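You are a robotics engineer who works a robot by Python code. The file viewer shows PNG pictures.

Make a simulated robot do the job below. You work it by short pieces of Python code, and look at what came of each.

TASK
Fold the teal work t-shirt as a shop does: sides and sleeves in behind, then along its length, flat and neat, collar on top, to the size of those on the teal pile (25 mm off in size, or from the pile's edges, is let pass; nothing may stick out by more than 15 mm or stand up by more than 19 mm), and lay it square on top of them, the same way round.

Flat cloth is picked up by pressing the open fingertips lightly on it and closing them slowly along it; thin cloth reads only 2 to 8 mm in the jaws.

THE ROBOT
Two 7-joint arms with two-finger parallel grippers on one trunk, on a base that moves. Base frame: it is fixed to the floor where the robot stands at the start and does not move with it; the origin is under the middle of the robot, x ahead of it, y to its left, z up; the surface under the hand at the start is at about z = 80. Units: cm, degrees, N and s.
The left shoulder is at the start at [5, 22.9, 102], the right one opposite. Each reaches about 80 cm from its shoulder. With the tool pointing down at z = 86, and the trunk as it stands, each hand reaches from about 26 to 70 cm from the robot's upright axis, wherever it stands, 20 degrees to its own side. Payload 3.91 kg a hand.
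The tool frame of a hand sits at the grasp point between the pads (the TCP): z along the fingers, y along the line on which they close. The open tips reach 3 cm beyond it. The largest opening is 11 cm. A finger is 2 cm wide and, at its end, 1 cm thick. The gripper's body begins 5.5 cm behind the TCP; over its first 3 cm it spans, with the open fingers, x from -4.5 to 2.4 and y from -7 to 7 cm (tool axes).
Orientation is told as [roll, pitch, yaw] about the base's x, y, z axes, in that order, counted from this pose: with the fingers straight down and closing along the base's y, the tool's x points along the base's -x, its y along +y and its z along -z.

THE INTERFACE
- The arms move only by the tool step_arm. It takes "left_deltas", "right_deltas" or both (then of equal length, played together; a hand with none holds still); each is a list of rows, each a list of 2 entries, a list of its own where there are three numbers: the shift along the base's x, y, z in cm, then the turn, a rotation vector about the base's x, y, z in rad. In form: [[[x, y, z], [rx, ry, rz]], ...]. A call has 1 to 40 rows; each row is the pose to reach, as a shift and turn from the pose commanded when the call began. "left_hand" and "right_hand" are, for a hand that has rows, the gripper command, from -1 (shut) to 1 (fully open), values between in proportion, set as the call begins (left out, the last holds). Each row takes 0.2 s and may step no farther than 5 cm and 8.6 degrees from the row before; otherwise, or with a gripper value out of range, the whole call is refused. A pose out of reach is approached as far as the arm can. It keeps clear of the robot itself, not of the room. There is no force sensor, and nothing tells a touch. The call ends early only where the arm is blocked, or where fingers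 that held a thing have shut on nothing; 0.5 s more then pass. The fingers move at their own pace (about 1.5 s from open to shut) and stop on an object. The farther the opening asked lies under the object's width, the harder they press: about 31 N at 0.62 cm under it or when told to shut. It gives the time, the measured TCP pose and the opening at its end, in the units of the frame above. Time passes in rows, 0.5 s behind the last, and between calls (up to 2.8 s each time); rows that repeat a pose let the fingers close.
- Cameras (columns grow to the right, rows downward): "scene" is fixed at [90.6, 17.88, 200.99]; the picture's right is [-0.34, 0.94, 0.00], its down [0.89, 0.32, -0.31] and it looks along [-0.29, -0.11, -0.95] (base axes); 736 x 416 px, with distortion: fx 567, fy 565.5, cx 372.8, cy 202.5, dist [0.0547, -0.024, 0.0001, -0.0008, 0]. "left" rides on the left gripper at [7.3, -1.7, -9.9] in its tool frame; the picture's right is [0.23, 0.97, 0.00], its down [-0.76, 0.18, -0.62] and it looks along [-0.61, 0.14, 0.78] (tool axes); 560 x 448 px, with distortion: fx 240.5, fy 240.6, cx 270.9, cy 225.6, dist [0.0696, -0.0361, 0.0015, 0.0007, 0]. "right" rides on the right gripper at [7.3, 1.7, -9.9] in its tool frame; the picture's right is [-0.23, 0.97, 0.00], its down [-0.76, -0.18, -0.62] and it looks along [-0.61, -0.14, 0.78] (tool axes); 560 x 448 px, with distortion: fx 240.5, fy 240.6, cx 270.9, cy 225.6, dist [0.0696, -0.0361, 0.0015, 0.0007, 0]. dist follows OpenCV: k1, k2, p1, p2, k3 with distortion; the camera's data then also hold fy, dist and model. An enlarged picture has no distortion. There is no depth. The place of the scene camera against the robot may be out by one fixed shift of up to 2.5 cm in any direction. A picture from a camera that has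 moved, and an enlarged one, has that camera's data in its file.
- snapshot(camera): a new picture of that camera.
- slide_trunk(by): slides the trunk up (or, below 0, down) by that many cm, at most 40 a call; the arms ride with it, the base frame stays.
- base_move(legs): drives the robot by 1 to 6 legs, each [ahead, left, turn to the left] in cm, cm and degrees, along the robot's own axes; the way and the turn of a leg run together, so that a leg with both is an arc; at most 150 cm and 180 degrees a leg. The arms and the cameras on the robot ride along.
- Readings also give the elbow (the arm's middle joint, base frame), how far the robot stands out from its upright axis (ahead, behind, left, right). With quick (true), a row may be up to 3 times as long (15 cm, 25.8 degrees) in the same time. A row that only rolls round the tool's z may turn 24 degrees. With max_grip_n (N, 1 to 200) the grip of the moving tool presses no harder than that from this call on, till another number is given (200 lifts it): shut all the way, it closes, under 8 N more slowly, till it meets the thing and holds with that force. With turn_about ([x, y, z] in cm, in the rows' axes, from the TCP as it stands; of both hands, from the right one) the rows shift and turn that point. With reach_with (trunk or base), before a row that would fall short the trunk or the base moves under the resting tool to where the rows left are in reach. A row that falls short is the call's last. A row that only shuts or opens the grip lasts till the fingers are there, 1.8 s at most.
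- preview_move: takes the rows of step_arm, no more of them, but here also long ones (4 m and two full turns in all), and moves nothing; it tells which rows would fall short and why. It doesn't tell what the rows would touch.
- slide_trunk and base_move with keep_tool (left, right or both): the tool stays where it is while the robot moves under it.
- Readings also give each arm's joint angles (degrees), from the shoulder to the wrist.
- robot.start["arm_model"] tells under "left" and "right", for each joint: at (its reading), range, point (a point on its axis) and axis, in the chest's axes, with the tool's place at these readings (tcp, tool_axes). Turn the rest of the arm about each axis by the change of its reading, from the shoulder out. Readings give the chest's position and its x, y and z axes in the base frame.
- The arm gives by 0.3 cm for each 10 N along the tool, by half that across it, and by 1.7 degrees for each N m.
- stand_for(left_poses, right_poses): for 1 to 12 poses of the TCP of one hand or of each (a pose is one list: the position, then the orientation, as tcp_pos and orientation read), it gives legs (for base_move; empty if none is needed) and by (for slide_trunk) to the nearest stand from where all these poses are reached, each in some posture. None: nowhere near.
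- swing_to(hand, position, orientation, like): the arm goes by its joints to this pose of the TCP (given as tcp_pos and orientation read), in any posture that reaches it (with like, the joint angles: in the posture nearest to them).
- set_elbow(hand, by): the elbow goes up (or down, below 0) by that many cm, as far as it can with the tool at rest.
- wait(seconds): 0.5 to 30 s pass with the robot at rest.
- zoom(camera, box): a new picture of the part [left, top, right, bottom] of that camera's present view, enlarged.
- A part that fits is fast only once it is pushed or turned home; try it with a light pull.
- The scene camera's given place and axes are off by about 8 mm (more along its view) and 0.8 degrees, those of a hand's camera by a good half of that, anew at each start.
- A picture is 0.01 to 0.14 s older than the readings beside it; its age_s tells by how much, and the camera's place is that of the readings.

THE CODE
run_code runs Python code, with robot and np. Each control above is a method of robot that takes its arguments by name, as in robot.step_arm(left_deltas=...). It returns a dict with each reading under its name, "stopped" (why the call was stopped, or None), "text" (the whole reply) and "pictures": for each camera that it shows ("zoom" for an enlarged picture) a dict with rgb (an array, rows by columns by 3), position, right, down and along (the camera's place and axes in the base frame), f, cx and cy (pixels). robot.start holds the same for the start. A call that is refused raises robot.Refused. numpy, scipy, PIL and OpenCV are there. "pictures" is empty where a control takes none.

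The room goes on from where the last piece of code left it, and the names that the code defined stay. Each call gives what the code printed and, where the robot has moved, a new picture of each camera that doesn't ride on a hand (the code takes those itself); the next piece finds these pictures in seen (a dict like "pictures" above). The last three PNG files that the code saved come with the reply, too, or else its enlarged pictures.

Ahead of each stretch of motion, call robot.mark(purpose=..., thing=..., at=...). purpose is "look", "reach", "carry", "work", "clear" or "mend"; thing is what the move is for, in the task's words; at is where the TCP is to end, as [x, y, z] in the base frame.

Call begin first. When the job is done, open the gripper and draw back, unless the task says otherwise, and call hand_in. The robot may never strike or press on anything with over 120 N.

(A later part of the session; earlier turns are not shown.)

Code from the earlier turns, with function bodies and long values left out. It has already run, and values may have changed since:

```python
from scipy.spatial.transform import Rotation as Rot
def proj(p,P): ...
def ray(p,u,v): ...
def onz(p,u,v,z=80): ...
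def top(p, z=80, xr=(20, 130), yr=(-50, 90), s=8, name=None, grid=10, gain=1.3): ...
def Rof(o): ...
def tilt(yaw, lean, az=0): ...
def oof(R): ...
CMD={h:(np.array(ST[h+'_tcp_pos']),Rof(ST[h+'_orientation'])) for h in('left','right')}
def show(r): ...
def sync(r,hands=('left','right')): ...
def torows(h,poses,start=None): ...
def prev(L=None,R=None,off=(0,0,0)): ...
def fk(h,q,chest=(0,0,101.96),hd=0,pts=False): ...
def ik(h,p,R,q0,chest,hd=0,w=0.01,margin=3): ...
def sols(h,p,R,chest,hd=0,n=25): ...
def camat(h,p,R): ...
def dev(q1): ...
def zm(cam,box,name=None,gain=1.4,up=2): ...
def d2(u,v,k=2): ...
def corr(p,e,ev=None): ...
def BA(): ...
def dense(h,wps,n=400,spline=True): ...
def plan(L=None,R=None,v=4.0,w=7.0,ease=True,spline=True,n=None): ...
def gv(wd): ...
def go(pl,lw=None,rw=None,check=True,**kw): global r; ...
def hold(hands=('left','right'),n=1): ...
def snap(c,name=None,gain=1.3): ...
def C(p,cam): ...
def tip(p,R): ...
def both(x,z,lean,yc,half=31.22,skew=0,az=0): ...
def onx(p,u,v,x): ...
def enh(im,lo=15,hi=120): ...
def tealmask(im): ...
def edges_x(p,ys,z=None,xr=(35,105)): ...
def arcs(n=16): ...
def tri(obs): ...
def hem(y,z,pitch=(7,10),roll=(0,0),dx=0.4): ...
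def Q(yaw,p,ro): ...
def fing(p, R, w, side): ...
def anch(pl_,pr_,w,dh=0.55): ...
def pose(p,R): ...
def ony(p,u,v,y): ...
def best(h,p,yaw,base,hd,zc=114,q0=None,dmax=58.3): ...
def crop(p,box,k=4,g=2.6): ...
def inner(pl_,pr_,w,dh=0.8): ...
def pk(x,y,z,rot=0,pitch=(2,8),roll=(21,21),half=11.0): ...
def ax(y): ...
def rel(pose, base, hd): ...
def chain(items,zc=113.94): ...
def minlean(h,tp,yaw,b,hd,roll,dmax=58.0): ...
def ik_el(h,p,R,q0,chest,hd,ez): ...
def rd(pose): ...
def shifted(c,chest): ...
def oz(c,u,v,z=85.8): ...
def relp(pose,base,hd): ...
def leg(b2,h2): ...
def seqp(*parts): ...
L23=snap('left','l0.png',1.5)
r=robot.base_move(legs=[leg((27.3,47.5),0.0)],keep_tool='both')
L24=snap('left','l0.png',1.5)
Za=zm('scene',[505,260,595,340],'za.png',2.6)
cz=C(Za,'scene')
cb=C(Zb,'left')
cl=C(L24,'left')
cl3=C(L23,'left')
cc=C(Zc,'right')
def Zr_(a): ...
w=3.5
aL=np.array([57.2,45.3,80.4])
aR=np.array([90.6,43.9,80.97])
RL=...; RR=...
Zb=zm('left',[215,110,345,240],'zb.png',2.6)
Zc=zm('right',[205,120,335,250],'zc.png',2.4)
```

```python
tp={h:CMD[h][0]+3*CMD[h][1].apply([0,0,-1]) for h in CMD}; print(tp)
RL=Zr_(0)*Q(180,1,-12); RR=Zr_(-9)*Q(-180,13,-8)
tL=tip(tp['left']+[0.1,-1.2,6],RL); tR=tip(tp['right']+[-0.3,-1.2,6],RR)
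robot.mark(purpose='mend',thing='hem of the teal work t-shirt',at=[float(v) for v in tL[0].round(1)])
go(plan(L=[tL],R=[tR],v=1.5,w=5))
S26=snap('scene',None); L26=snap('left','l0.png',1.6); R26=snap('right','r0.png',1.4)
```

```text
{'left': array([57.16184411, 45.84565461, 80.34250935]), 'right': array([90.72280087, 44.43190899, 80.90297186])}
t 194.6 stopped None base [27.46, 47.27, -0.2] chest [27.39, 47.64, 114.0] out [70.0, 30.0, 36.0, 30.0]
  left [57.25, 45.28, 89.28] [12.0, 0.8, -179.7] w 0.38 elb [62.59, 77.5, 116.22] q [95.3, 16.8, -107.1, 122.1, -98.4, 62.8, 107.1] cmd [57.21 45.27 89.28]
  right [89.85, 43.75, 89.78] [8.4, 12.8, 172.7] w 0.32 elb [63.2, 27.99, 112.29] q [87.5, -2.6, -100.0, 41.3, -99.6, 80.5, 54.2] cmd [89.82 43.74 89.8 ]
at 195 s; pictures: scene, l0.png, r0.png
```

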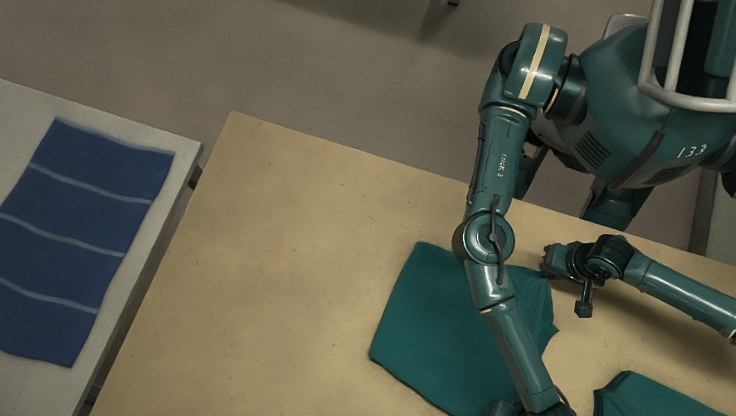

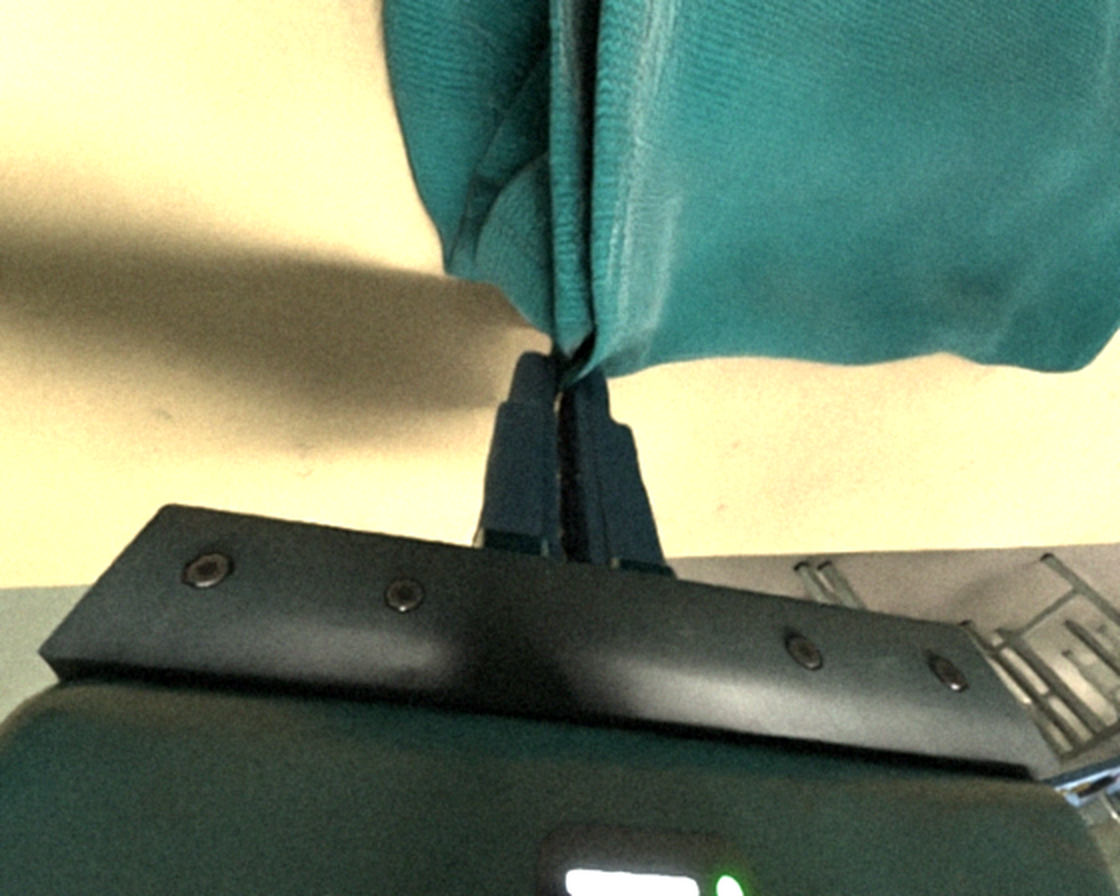

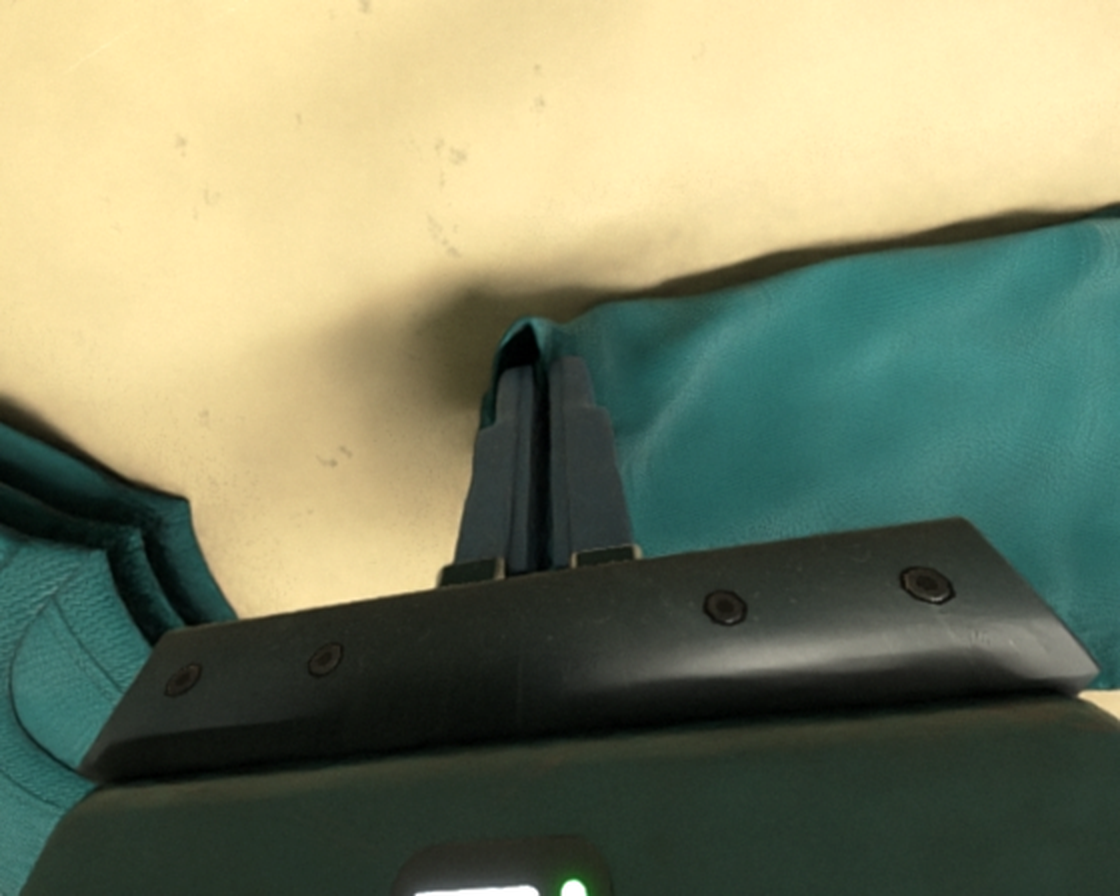

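```python
tL=tip([56.9,39.0,94.5],Zr_(-3)*Q(180,1,-8)); tR=tip([90.0,37.2,94.9],Zr_(-6)*Q(-180,11,-6))
robot.mark(purpose='mend',thing='hem of the teal work t-shirt',at=[53.1,-13.3,84.6])
go(plan(L=[tL],R=[tR],v=2.0,w=5))
c0=np.array(r['chest position'][:2])
r=robot.base_move(legs=[leg(c0+[-3.2,-45.5],r['robot x, y, heading'][2])]); sync(r); show(r)
if r['stopped']: print(r['text'])
S27=snap('scene','s0.png',1.8); L27=snap('left','l0.png',1.6); R27=snap('right','r0.png',1.4)
```

```text
t 197.0 stopped None base [27.46, 47.27, -0.2] chest [27.4, 47.64, 113.81] out [70.0, 30.0, 30.0, 34.0]
  left [56.94, 39.46, 97.41] [8.3, 0.8, 177.4] w 0.38 elb [62.7, 71.29, 121.01] q [103.8, 5.3, -96.6, 112.1, -81.8, 72.1, 103.2] cmd [56.87 39.42 97.47]
  right [89.47, 37.63, 97.87] [6.0, 10.8, 175.0] w 0.32 elb [63.0, 20.7, 116.59] q [95.5, 11.0, -95.8, 55.0, -95.0, 86.7, 49.6] cmd [89.46 37.57 97.83]
t 201.6 stopped None base [24.03, 2.79, -0.3] chest [24.21, 2.43, 113.81] out [70.0, 30.0, 30.0, 34.0]
  left [53.75, -5.83, 97.42] [8.4, 0.8, 177.3] w 0.38 elb [59.5, 26.0, 121.0] q [103.8, 5.3, -96.6, 112.1, -81.8, 72.1, 103.2] cmd [53.75 -5.83 97.42]
  right [86.29, -7.75, 97.81] [6.0, 10.8, 174.8] w 0.35 elb [59.8, -24.6, 116.51] q [95.5, 10.9, -95.8, 54.8, -95.0, 86.6, 49.5] cmd [86.29 -7.75 97.81]
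at 202 s; pictures: scene, s0.png, l0.png, r0.png
```

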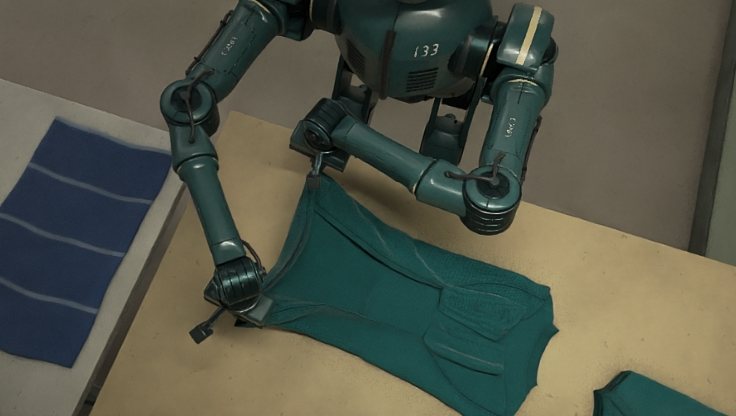

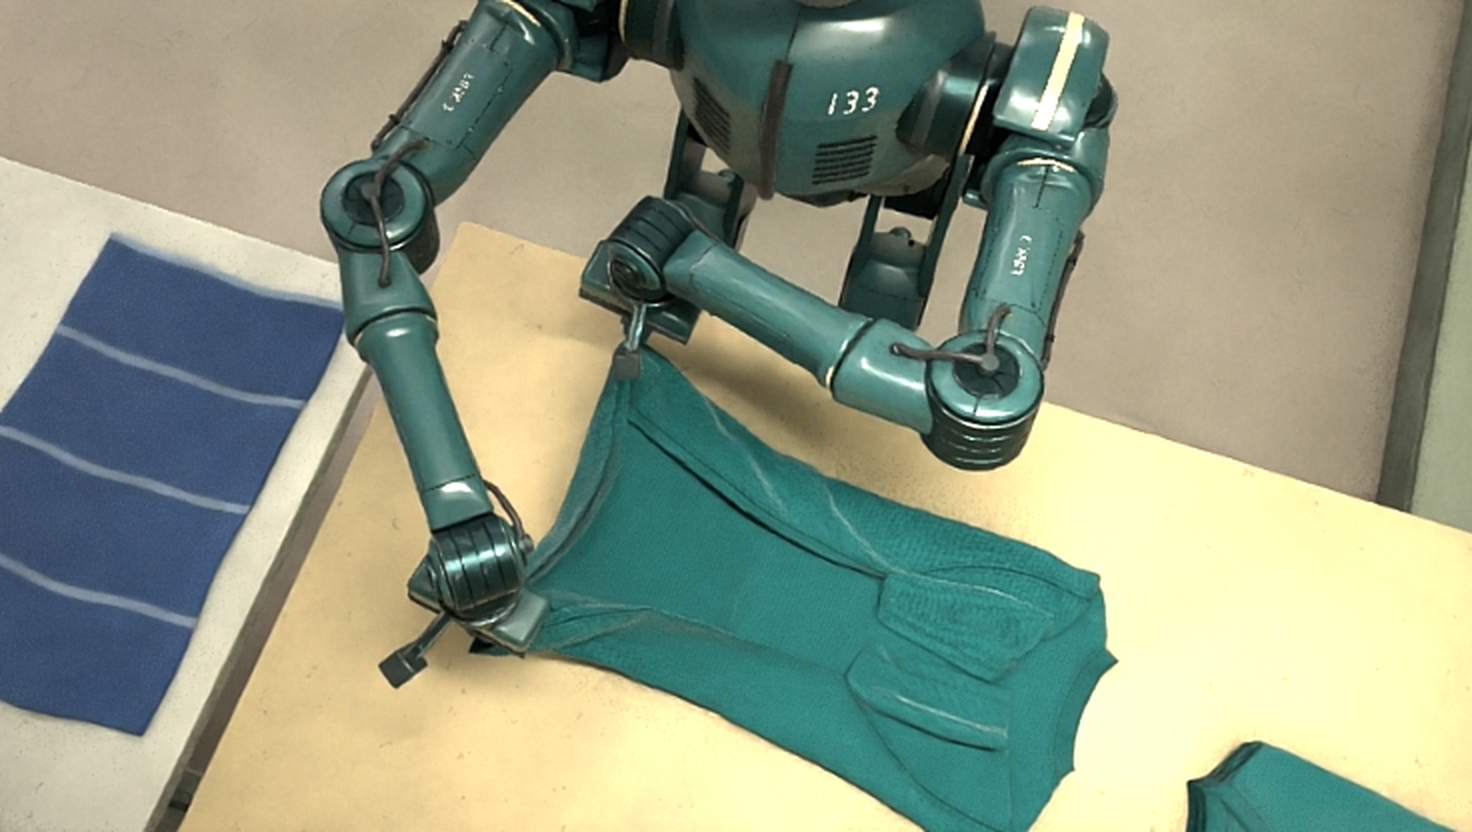

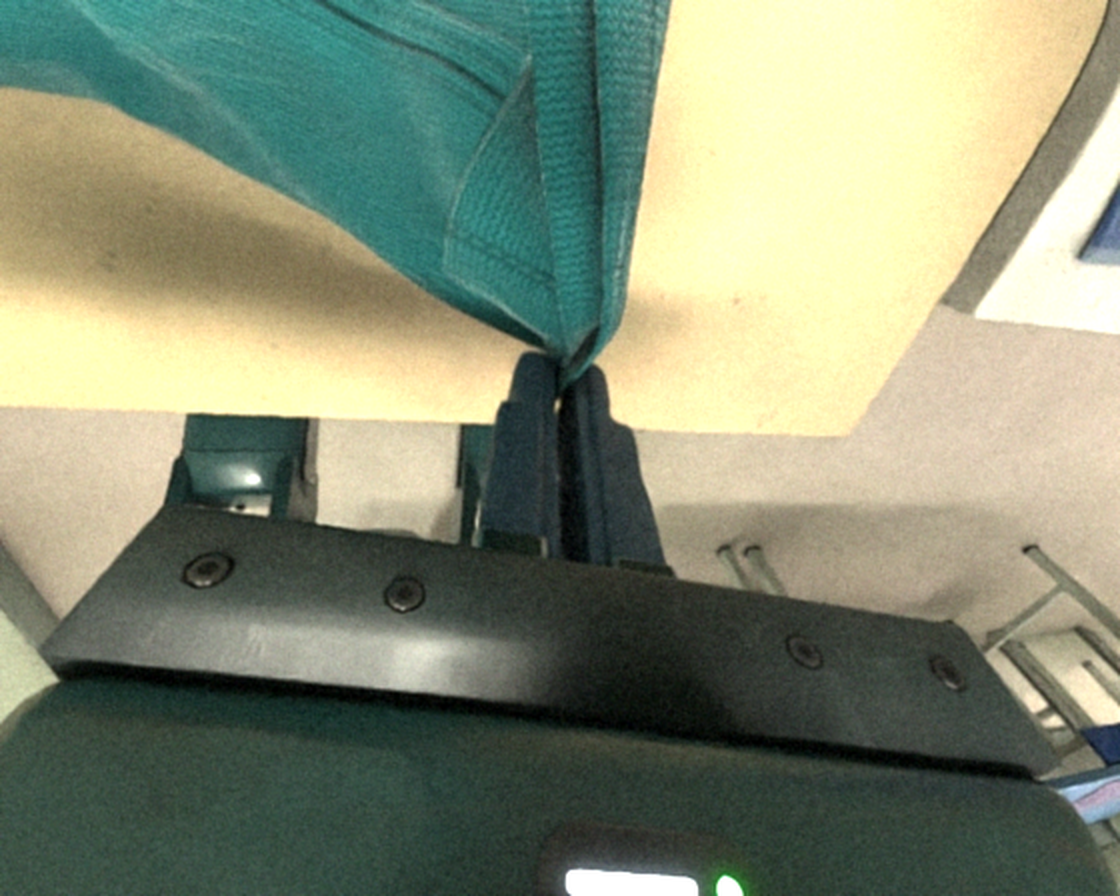

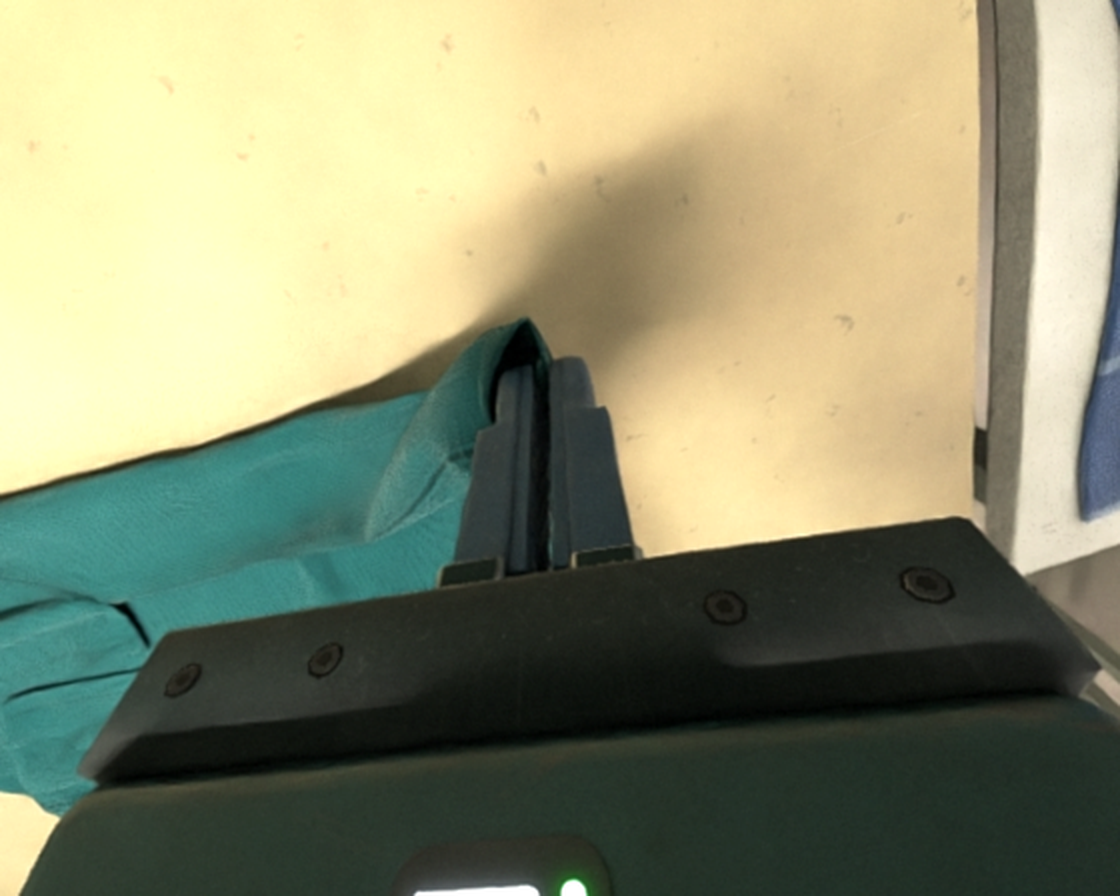

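```python
Za=zm('scene',[400,255,580,416],'za.png',2.3,up=2.4)
Zs=zm('scene',[220,160,580,416],None); top(C(Zs,'scene'),81.0,(46,96),(-20,56),20,'t.png',grid=5,gain=2.2);
Zc=zm('right',[120,130,330,300],'zc.png',1.5)
```

```text
at 202 s; pictures: za.png, t.png, zc.png
```

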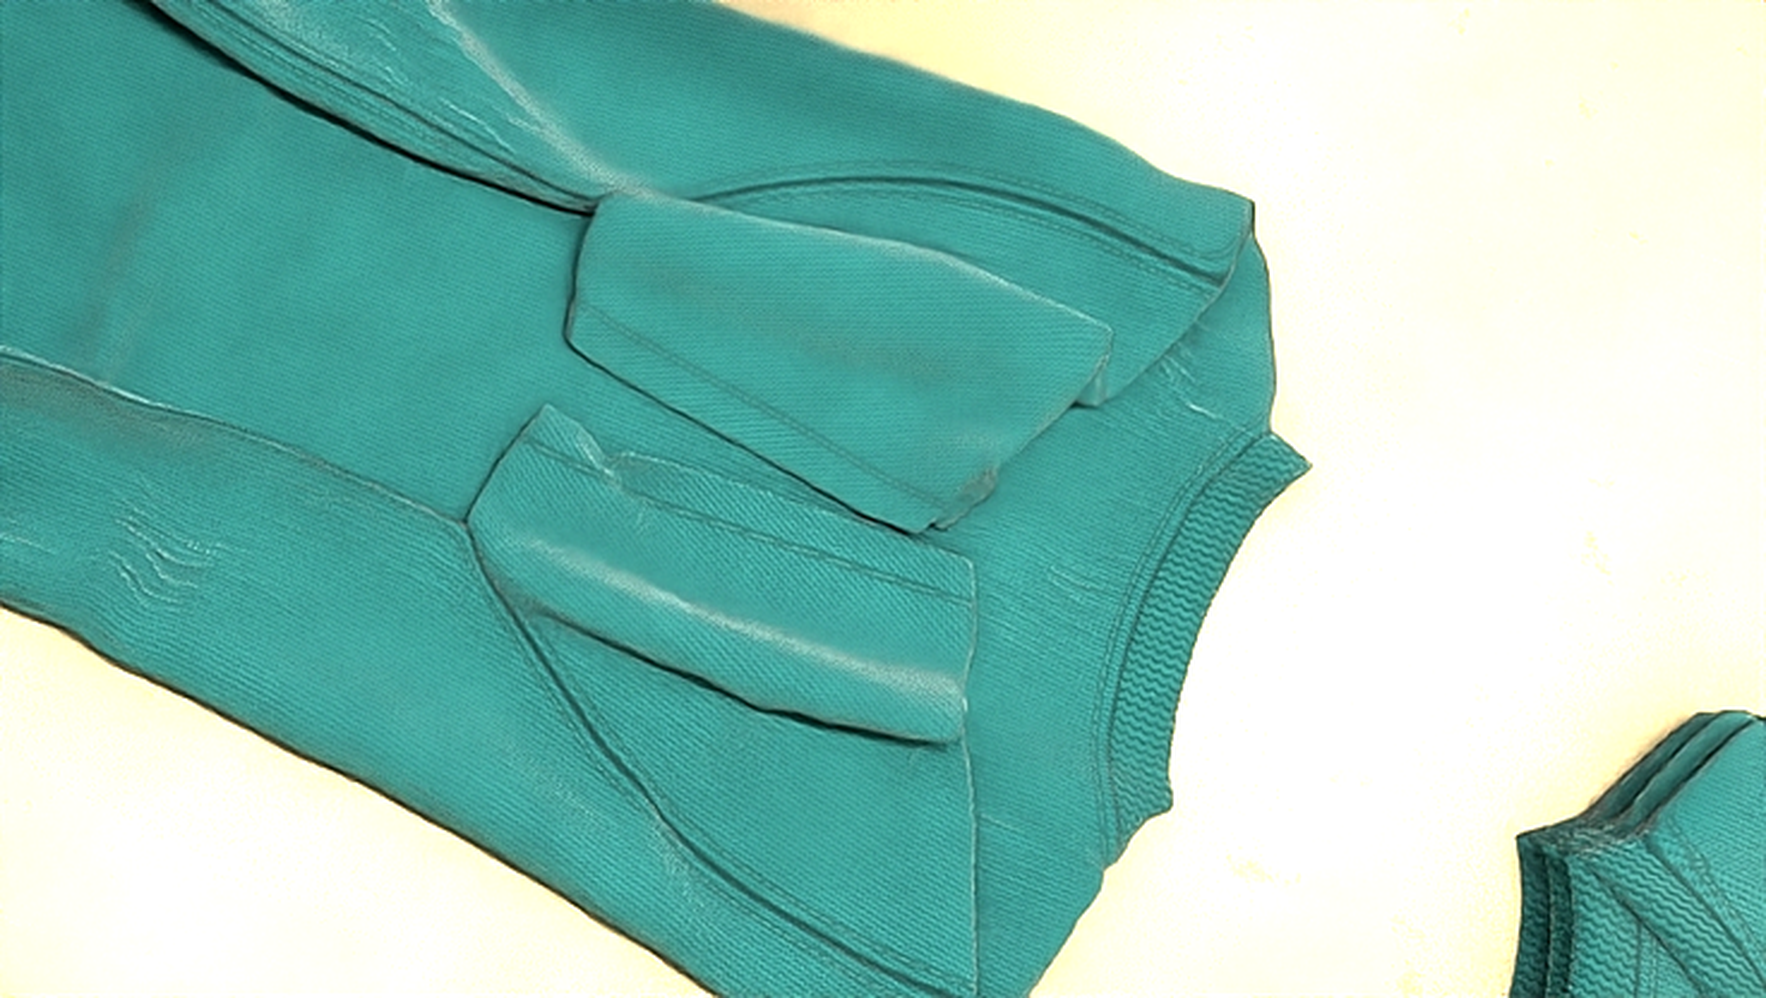

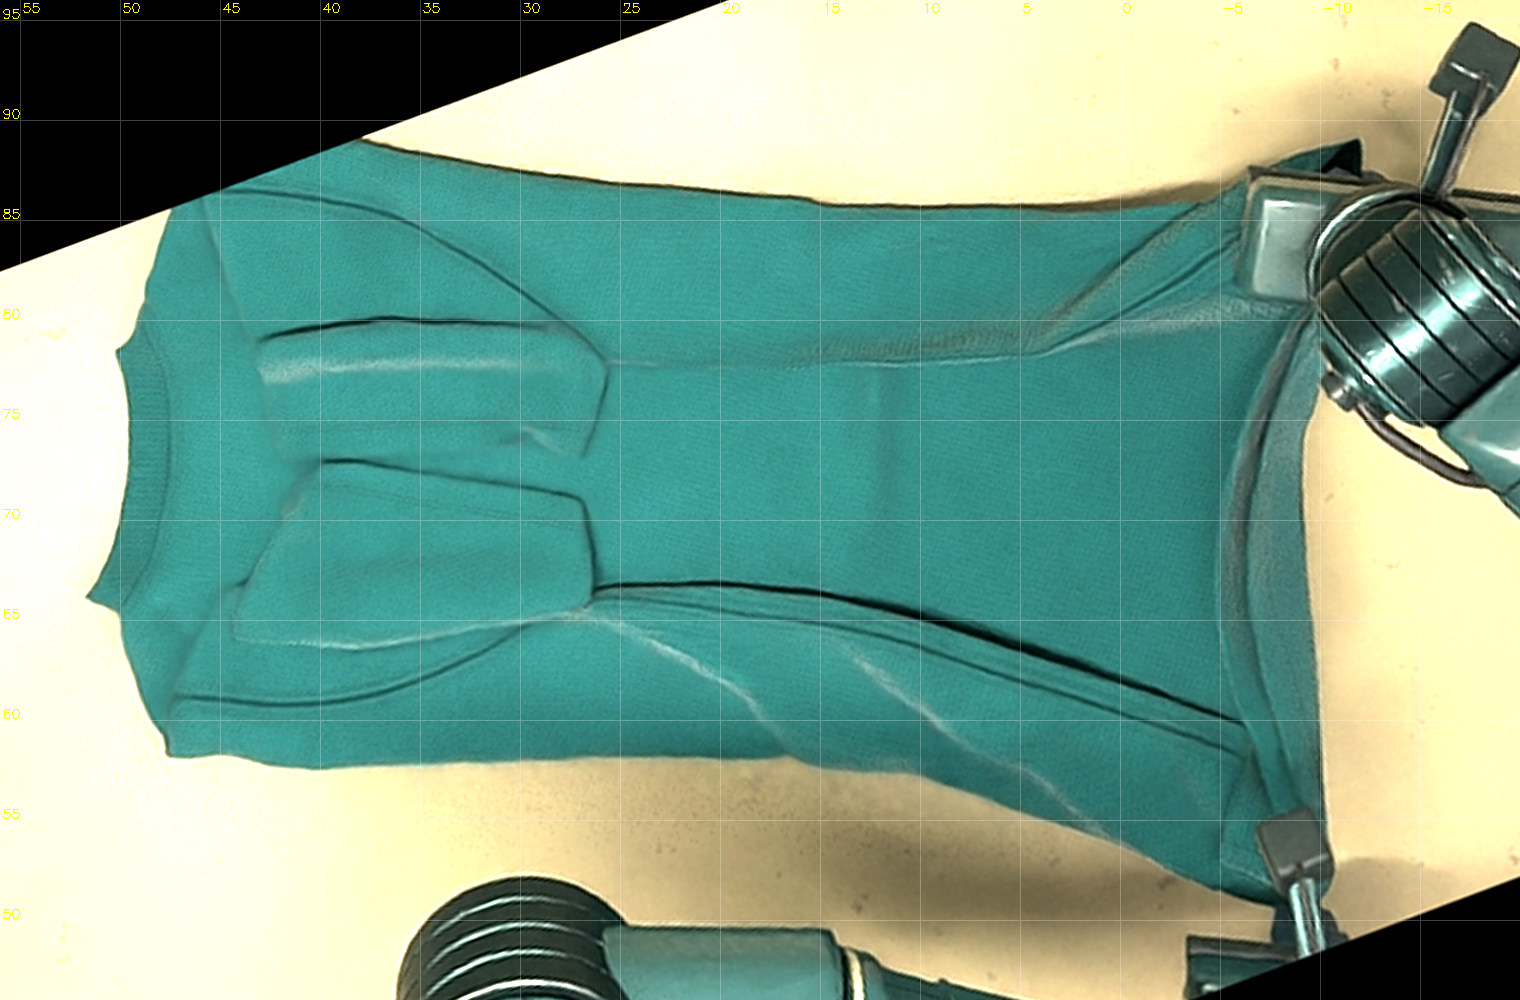

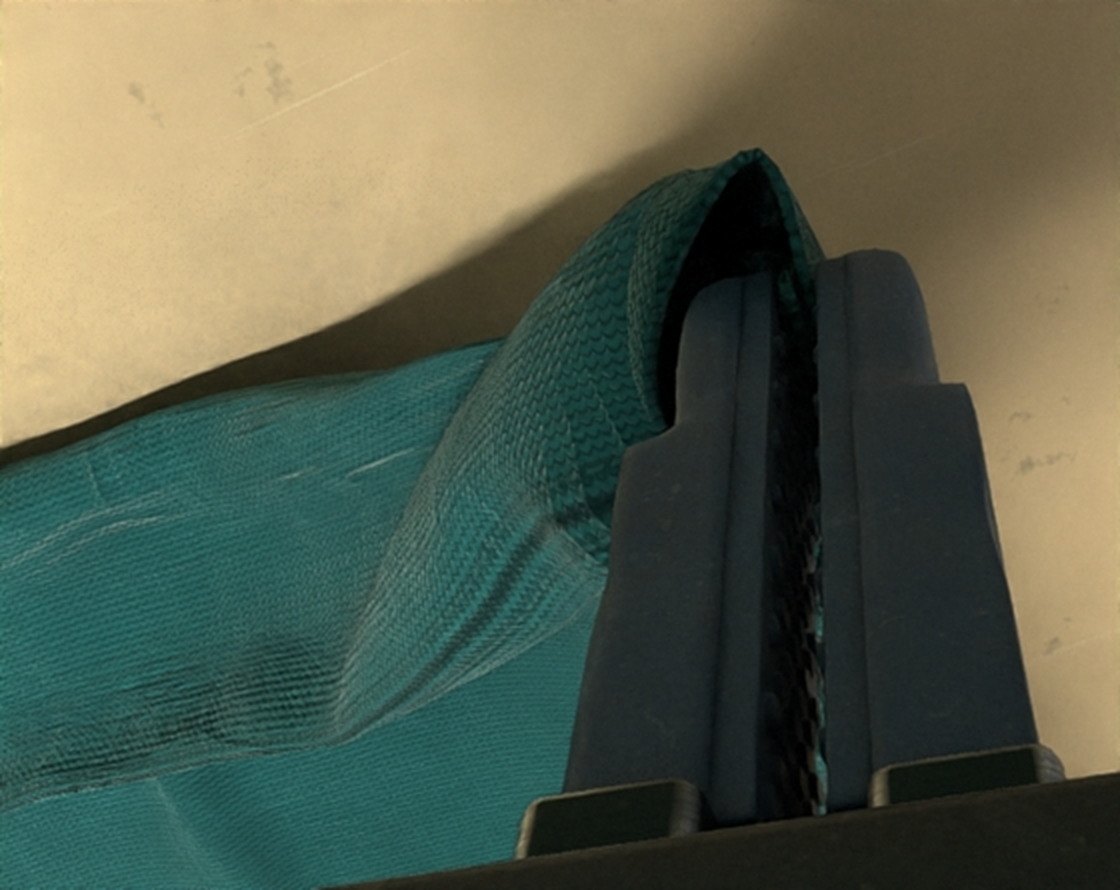

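```python
RL=Zr_(-2)*Q(180,1,-10); RR=Zr_(-6)*Q(-180,8,12)
pL=np.array([54.6,-15.6,81.5]); pR=np.array([88.0,-16.4,81.9])
robot.mark(purpose='mend',thing='hem of the teal work t-shirt',at=[float(v) for v in tip(pL,RL)[0].round(1)])
go(plan(L=[tip([54.3,-12.3,87.5],RL),tip(pL,RL)],R=[tip([87.6,-13.4,87.9],Zr_(-6)*Q(-180,9,4)),tip(pR,RR)],v=2.0,w=5))
S28=snap('scene','s0.png',1.8); L28=snap('left','l0.png',1.6); R28=snap('right','r0.png',1.4)
print(prev([tip(pL+[0,-2.5,0],Zr_(-2)*Q(180,1,-14))],[tip(pR+[0,-2.5,0],RR)]))
```

```text
t 204.6 stopped None base [24.03, 2.76, -0.3] chest [24.2, 2.39, 113.82] out [71.0, 30.0, 30.0, 41.0]
  left [54.52, -15.12, 84.5] [9.8, 0.7, 178.0] w 0.38 elb [59.0, 16.32, 112.59] q [89.0, -13.0, -108.5, 89.8, -93.9, 62.3, 102.4] cmd [ 54.57 -15.08  84.45]
  right [87.53, -17.09, 84.79] [-12.3, 8.0, 172.2] w 0.35 elb [57.19, -32.5, 108.39] q [79.1, 26.0, -89.9, 53.1, -89.1, 66.9, 32.4] cmd [ 87.52 -16.97  84.81]
every row is in reach
at 206 s; pictures: scene, s0.png, l0.png, r0.png
```

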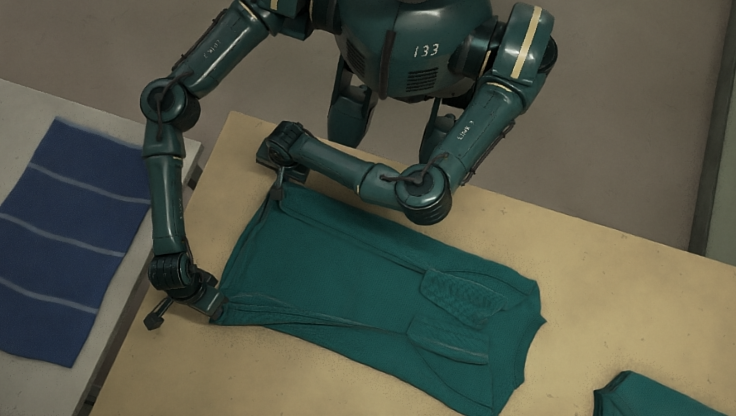

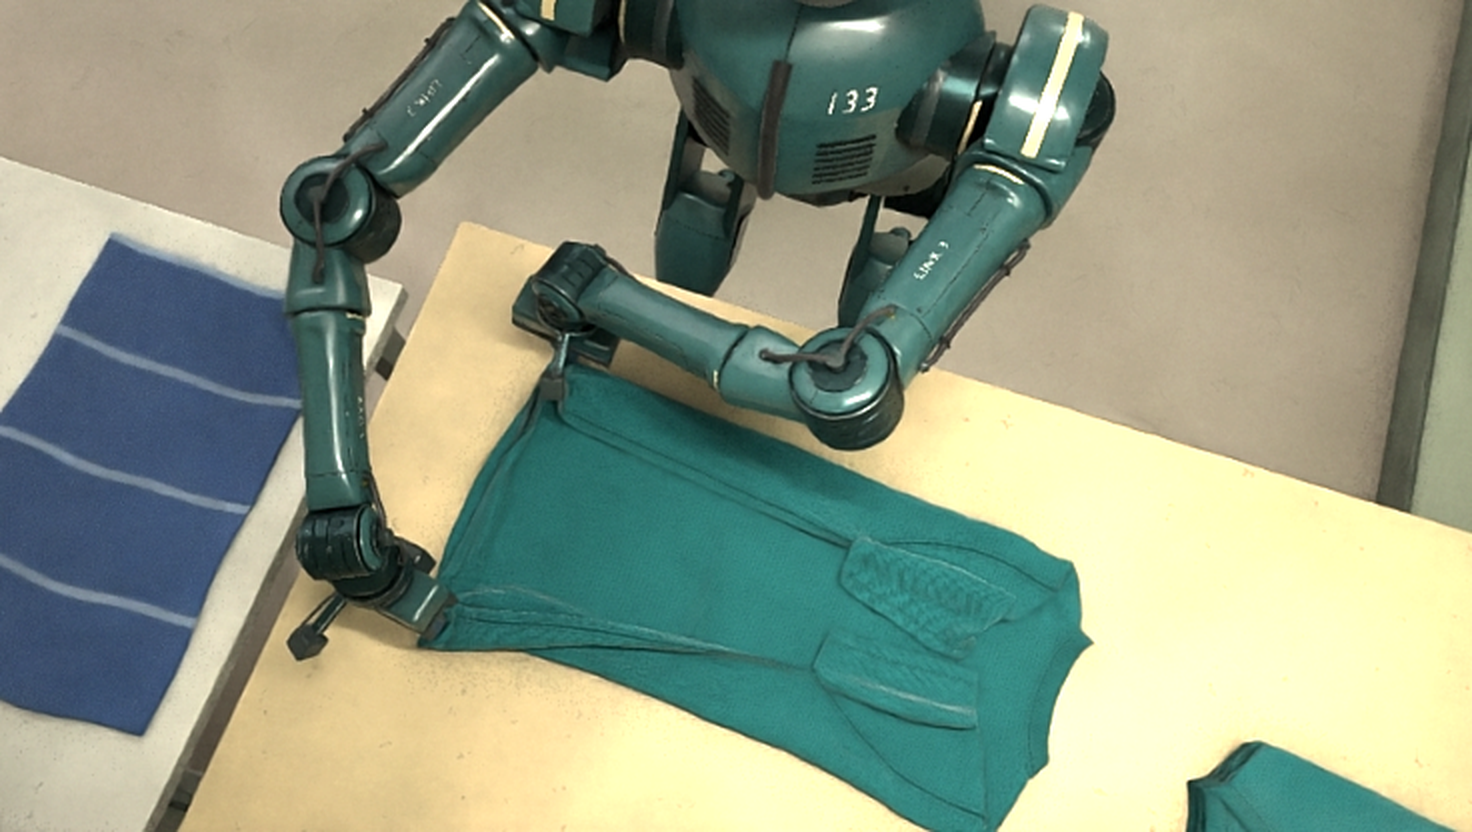

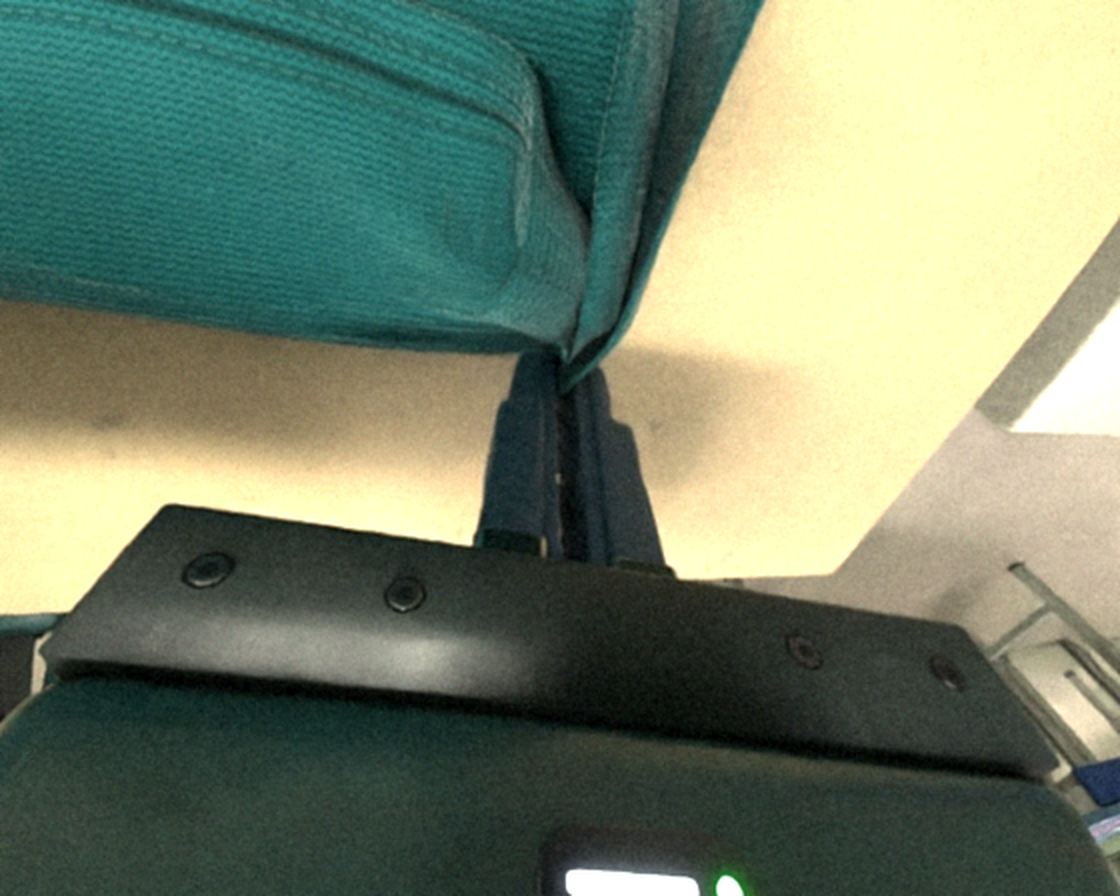

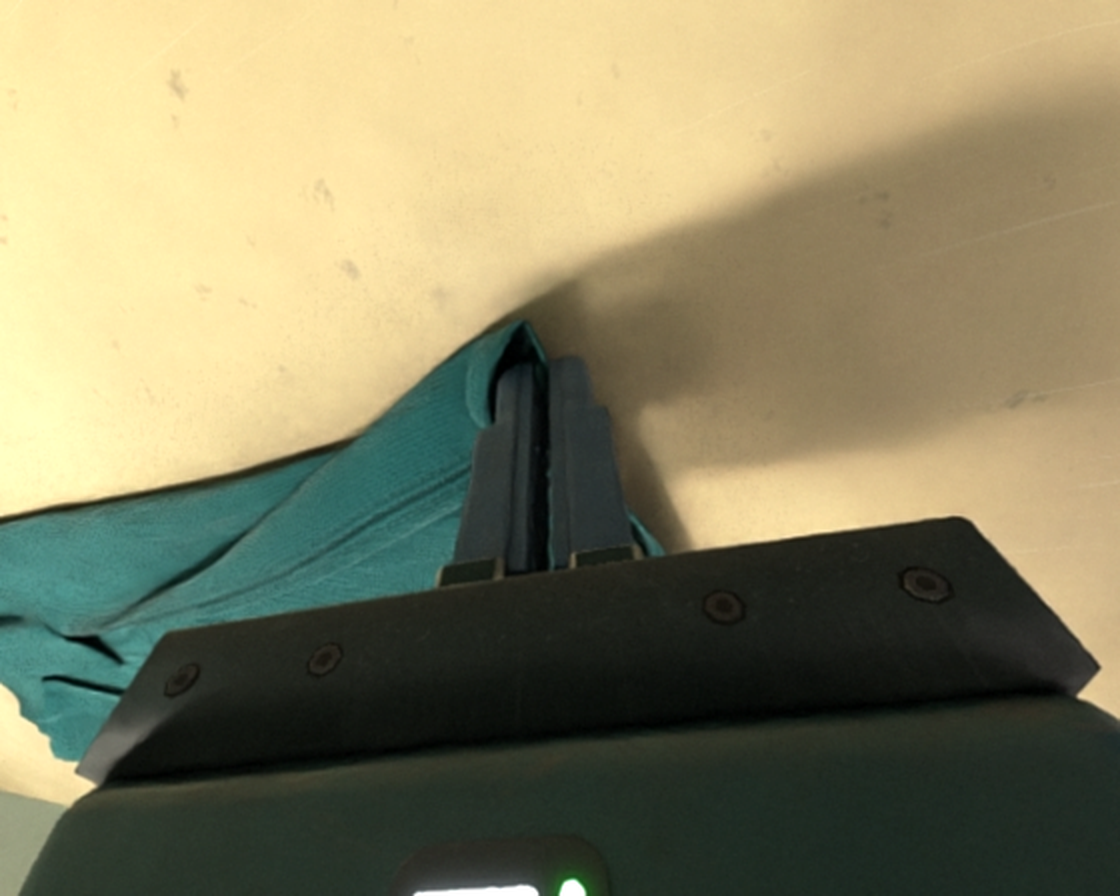

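```python
RL2=Zr_(-2)*Q(180,1,-12)
robot.mark(purpose='mend',thing='hem of the teal work t-shirt',at=[55,6,99])
go(seqp(dict(L=[tip(pL+[0,-2.6,-0.1],RL2)],R=[tip(pR+[0,-3.2,-0.1],RR)],ease=False,n=4),
        dict(L=[tip(pL+[-0.3,-3,4],RL2),tip([54,-8,93],Q(180,2,-6)),tip([55,6,96],Q(180,2,0))],R=[tip(pR+[0,-4.2,3],RR),tip([86.5,-21.5,90],Zr_(-3)*Q(-180,8,8)),tip([85,-21.5,94],Q(-180,6,5))],v=3,w=6)),lw=3.5,rw=3.5)
S29=snap('scene',None); R29=snap('right','r0.png',1.3); L29=snap('left',None)
Zs=zm('scene',[190,150,560,416],None); top(C(Zs,'scene'),80.9,(46,96),(-26,54),20,'t.png',grid=5,gain=2.2);
Za=zm('scene',[190,160,340,345],'za.png',2.3,up=2.4)
```

```text
t 209.3 stopped None base [24.03, 2.76, -0.3] chest [24.18, 2.39, 113.77] out [69.0, 30.0, 39.0, 45.0]
  left [54.8, 6.03, 99.0] [0.3, 1.9, -180.0] w 3.5 elb [57.29, 35.68, 122.3] q [107.6, 23.6, -97.3, 125.1, -78.7, 80.8, 100.0] cmd [54.9  6.  99. ]
  right [84.68, -21.77, 97.0] [-5.3, 6.0, 179.5] w 3.53 elb [55.71, -36.6, 114.62] q [91.7, 34.5, -89.0, 64.4, -88.0, 84.5, 29.8] cmd [ 84.69 -21.76  96.97]
at 209 s; pictures: scene, r0.png, t.png, za.png
```

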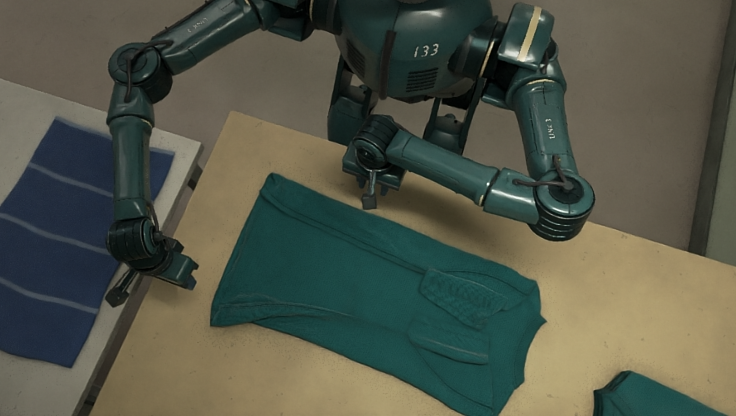

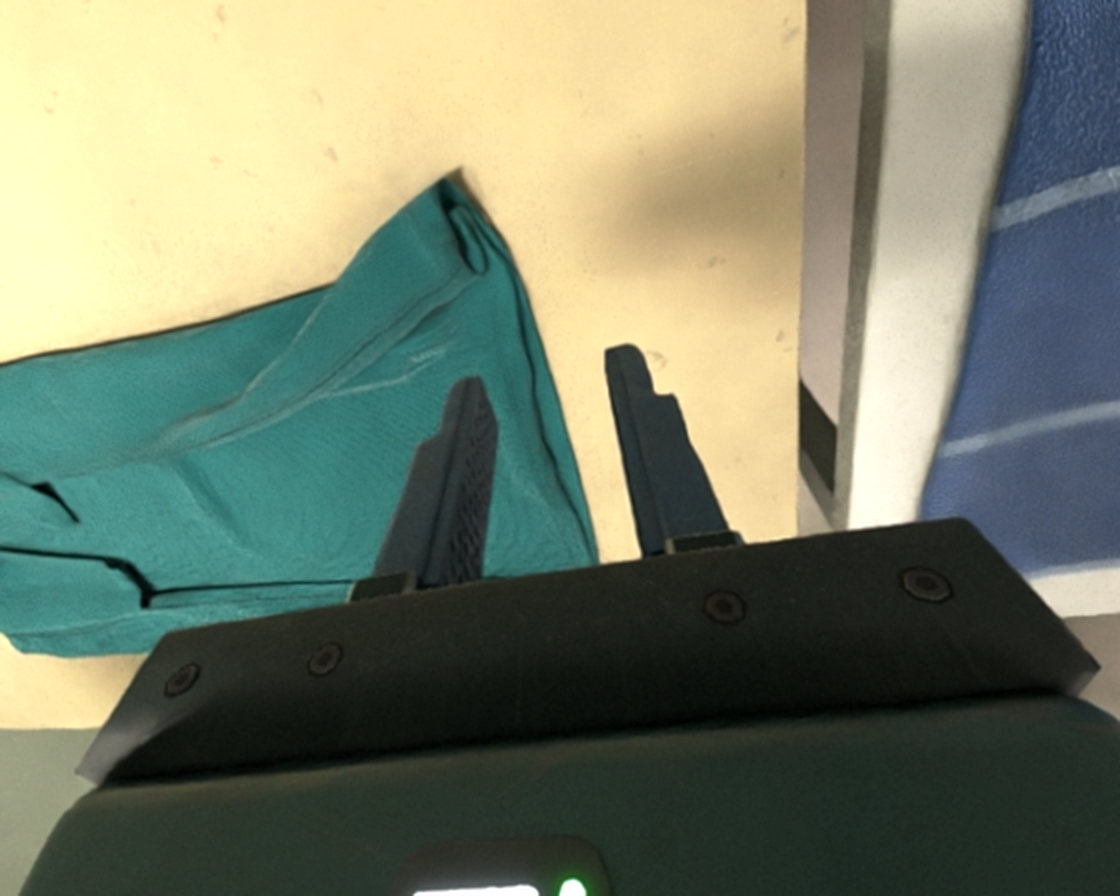

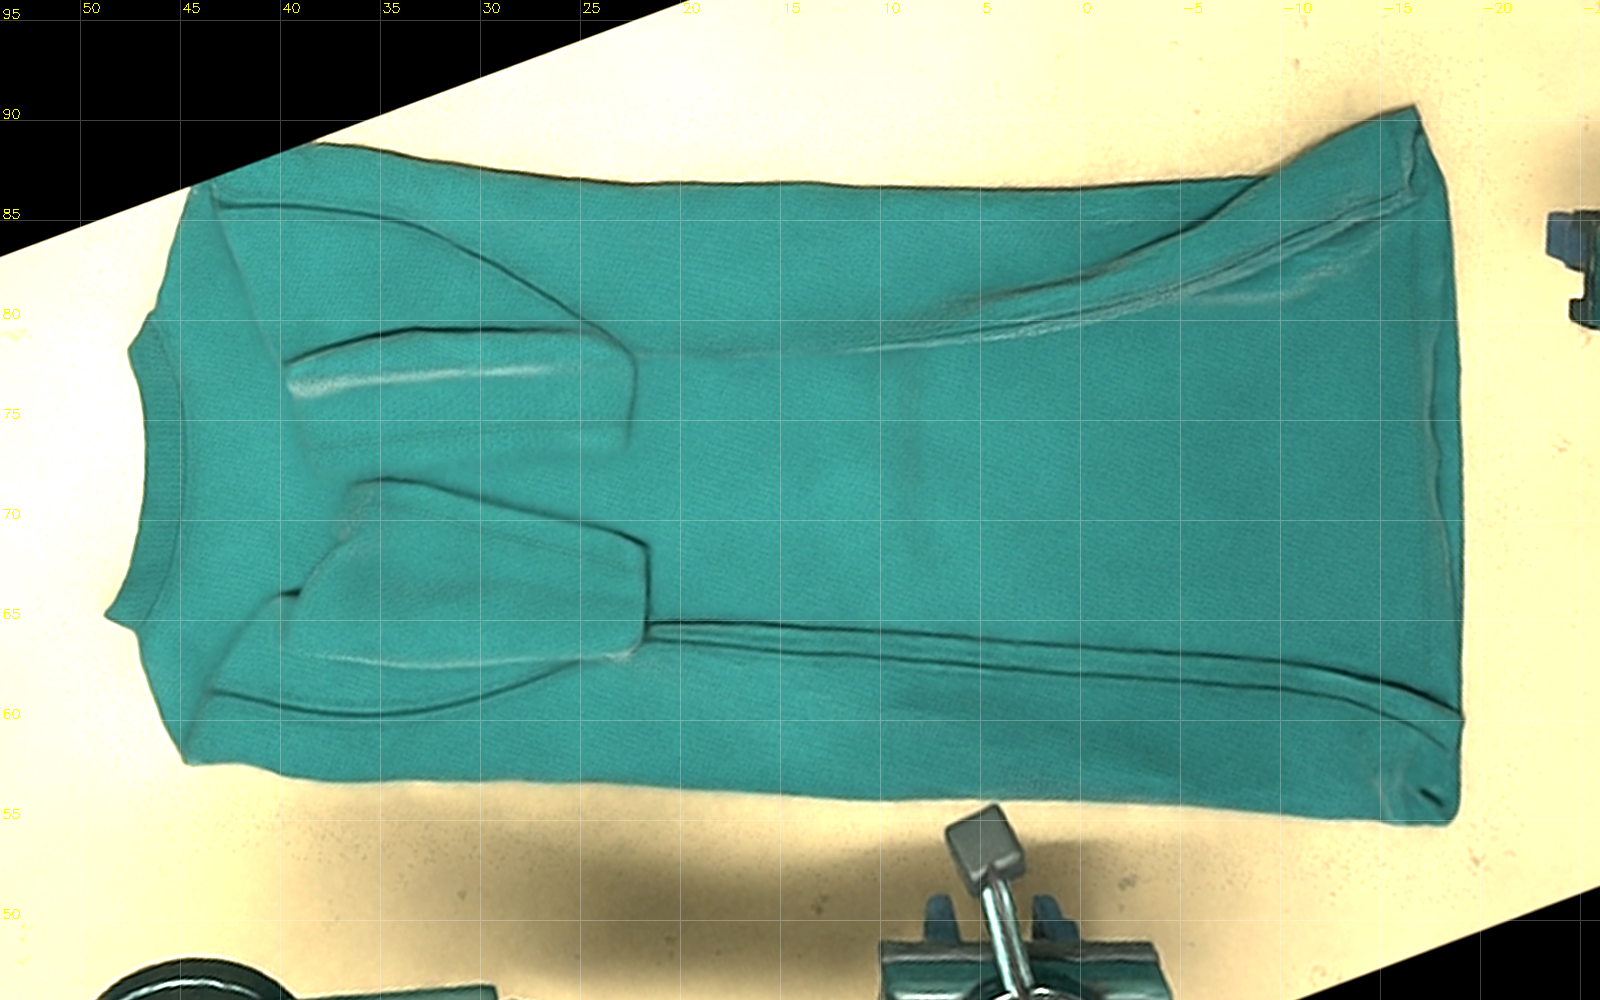

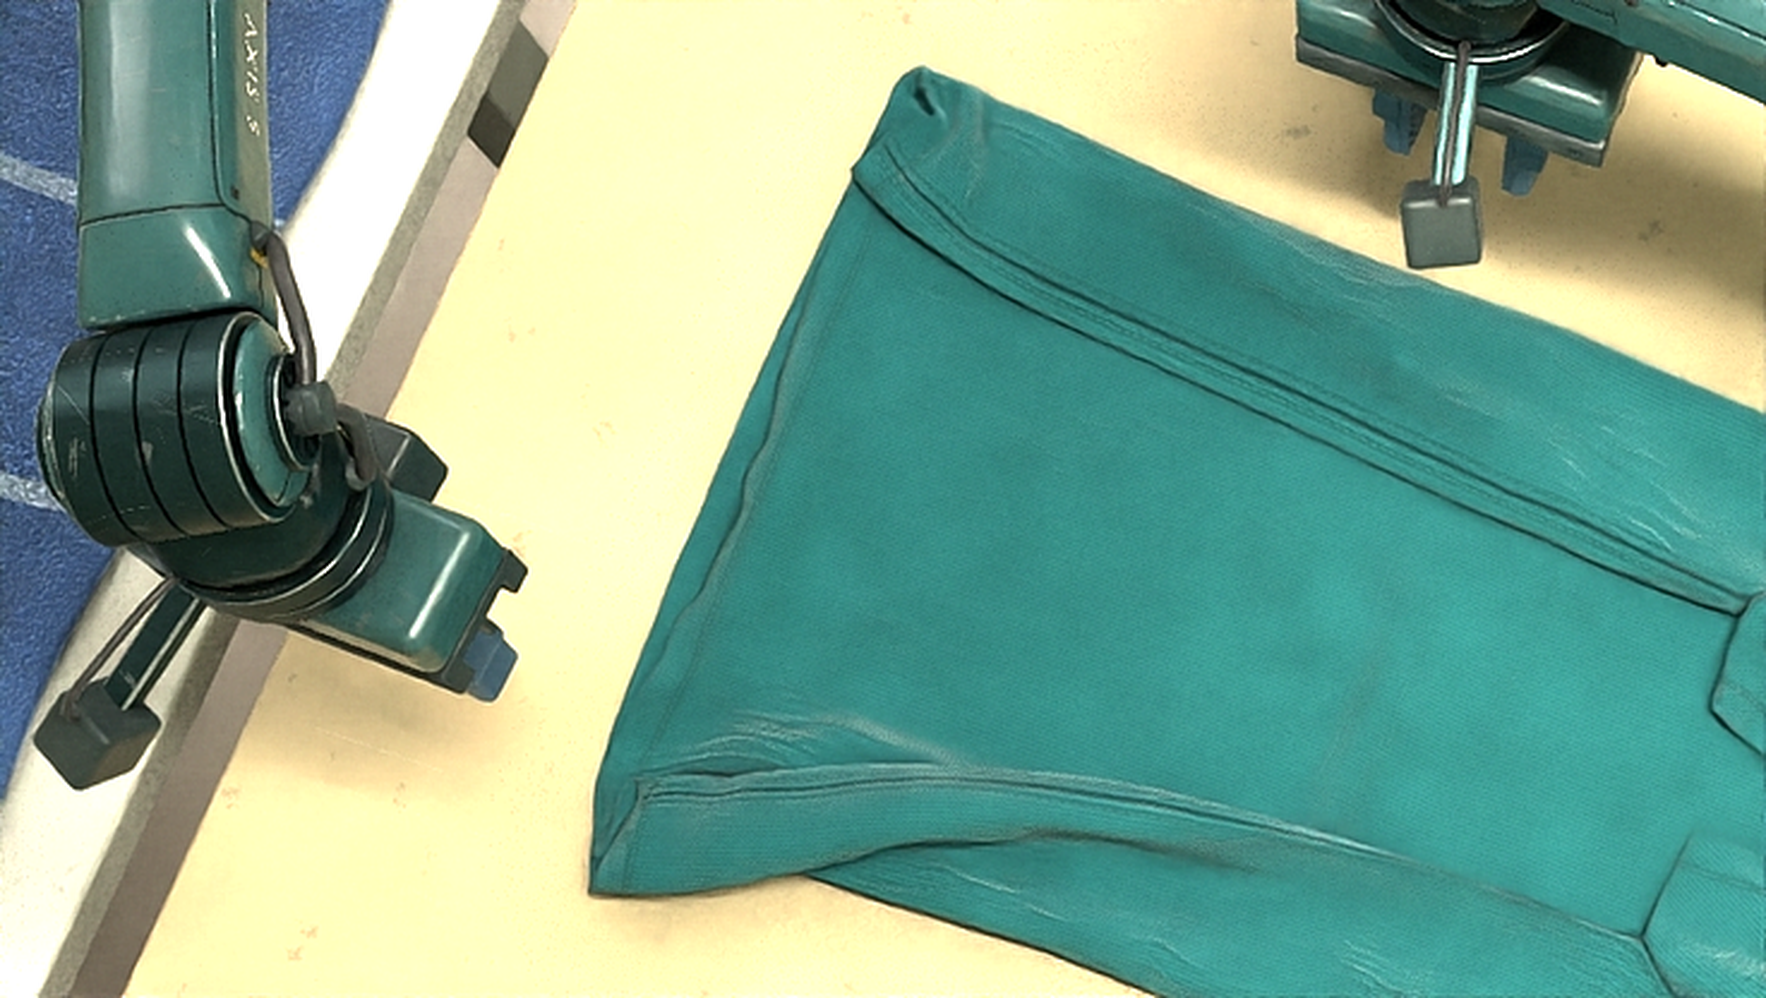

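```python
Zc=zm('right',[150,75,290,215],'zc.png',1.7); Za=zm('scene',[200,285,280,340],'za.png',2.5); Zb=zm('scene',[245,165,315,215],'zb.png',2.5)
```

```text
at 209 s; pictures: zc.png, za.png, zb.png
```

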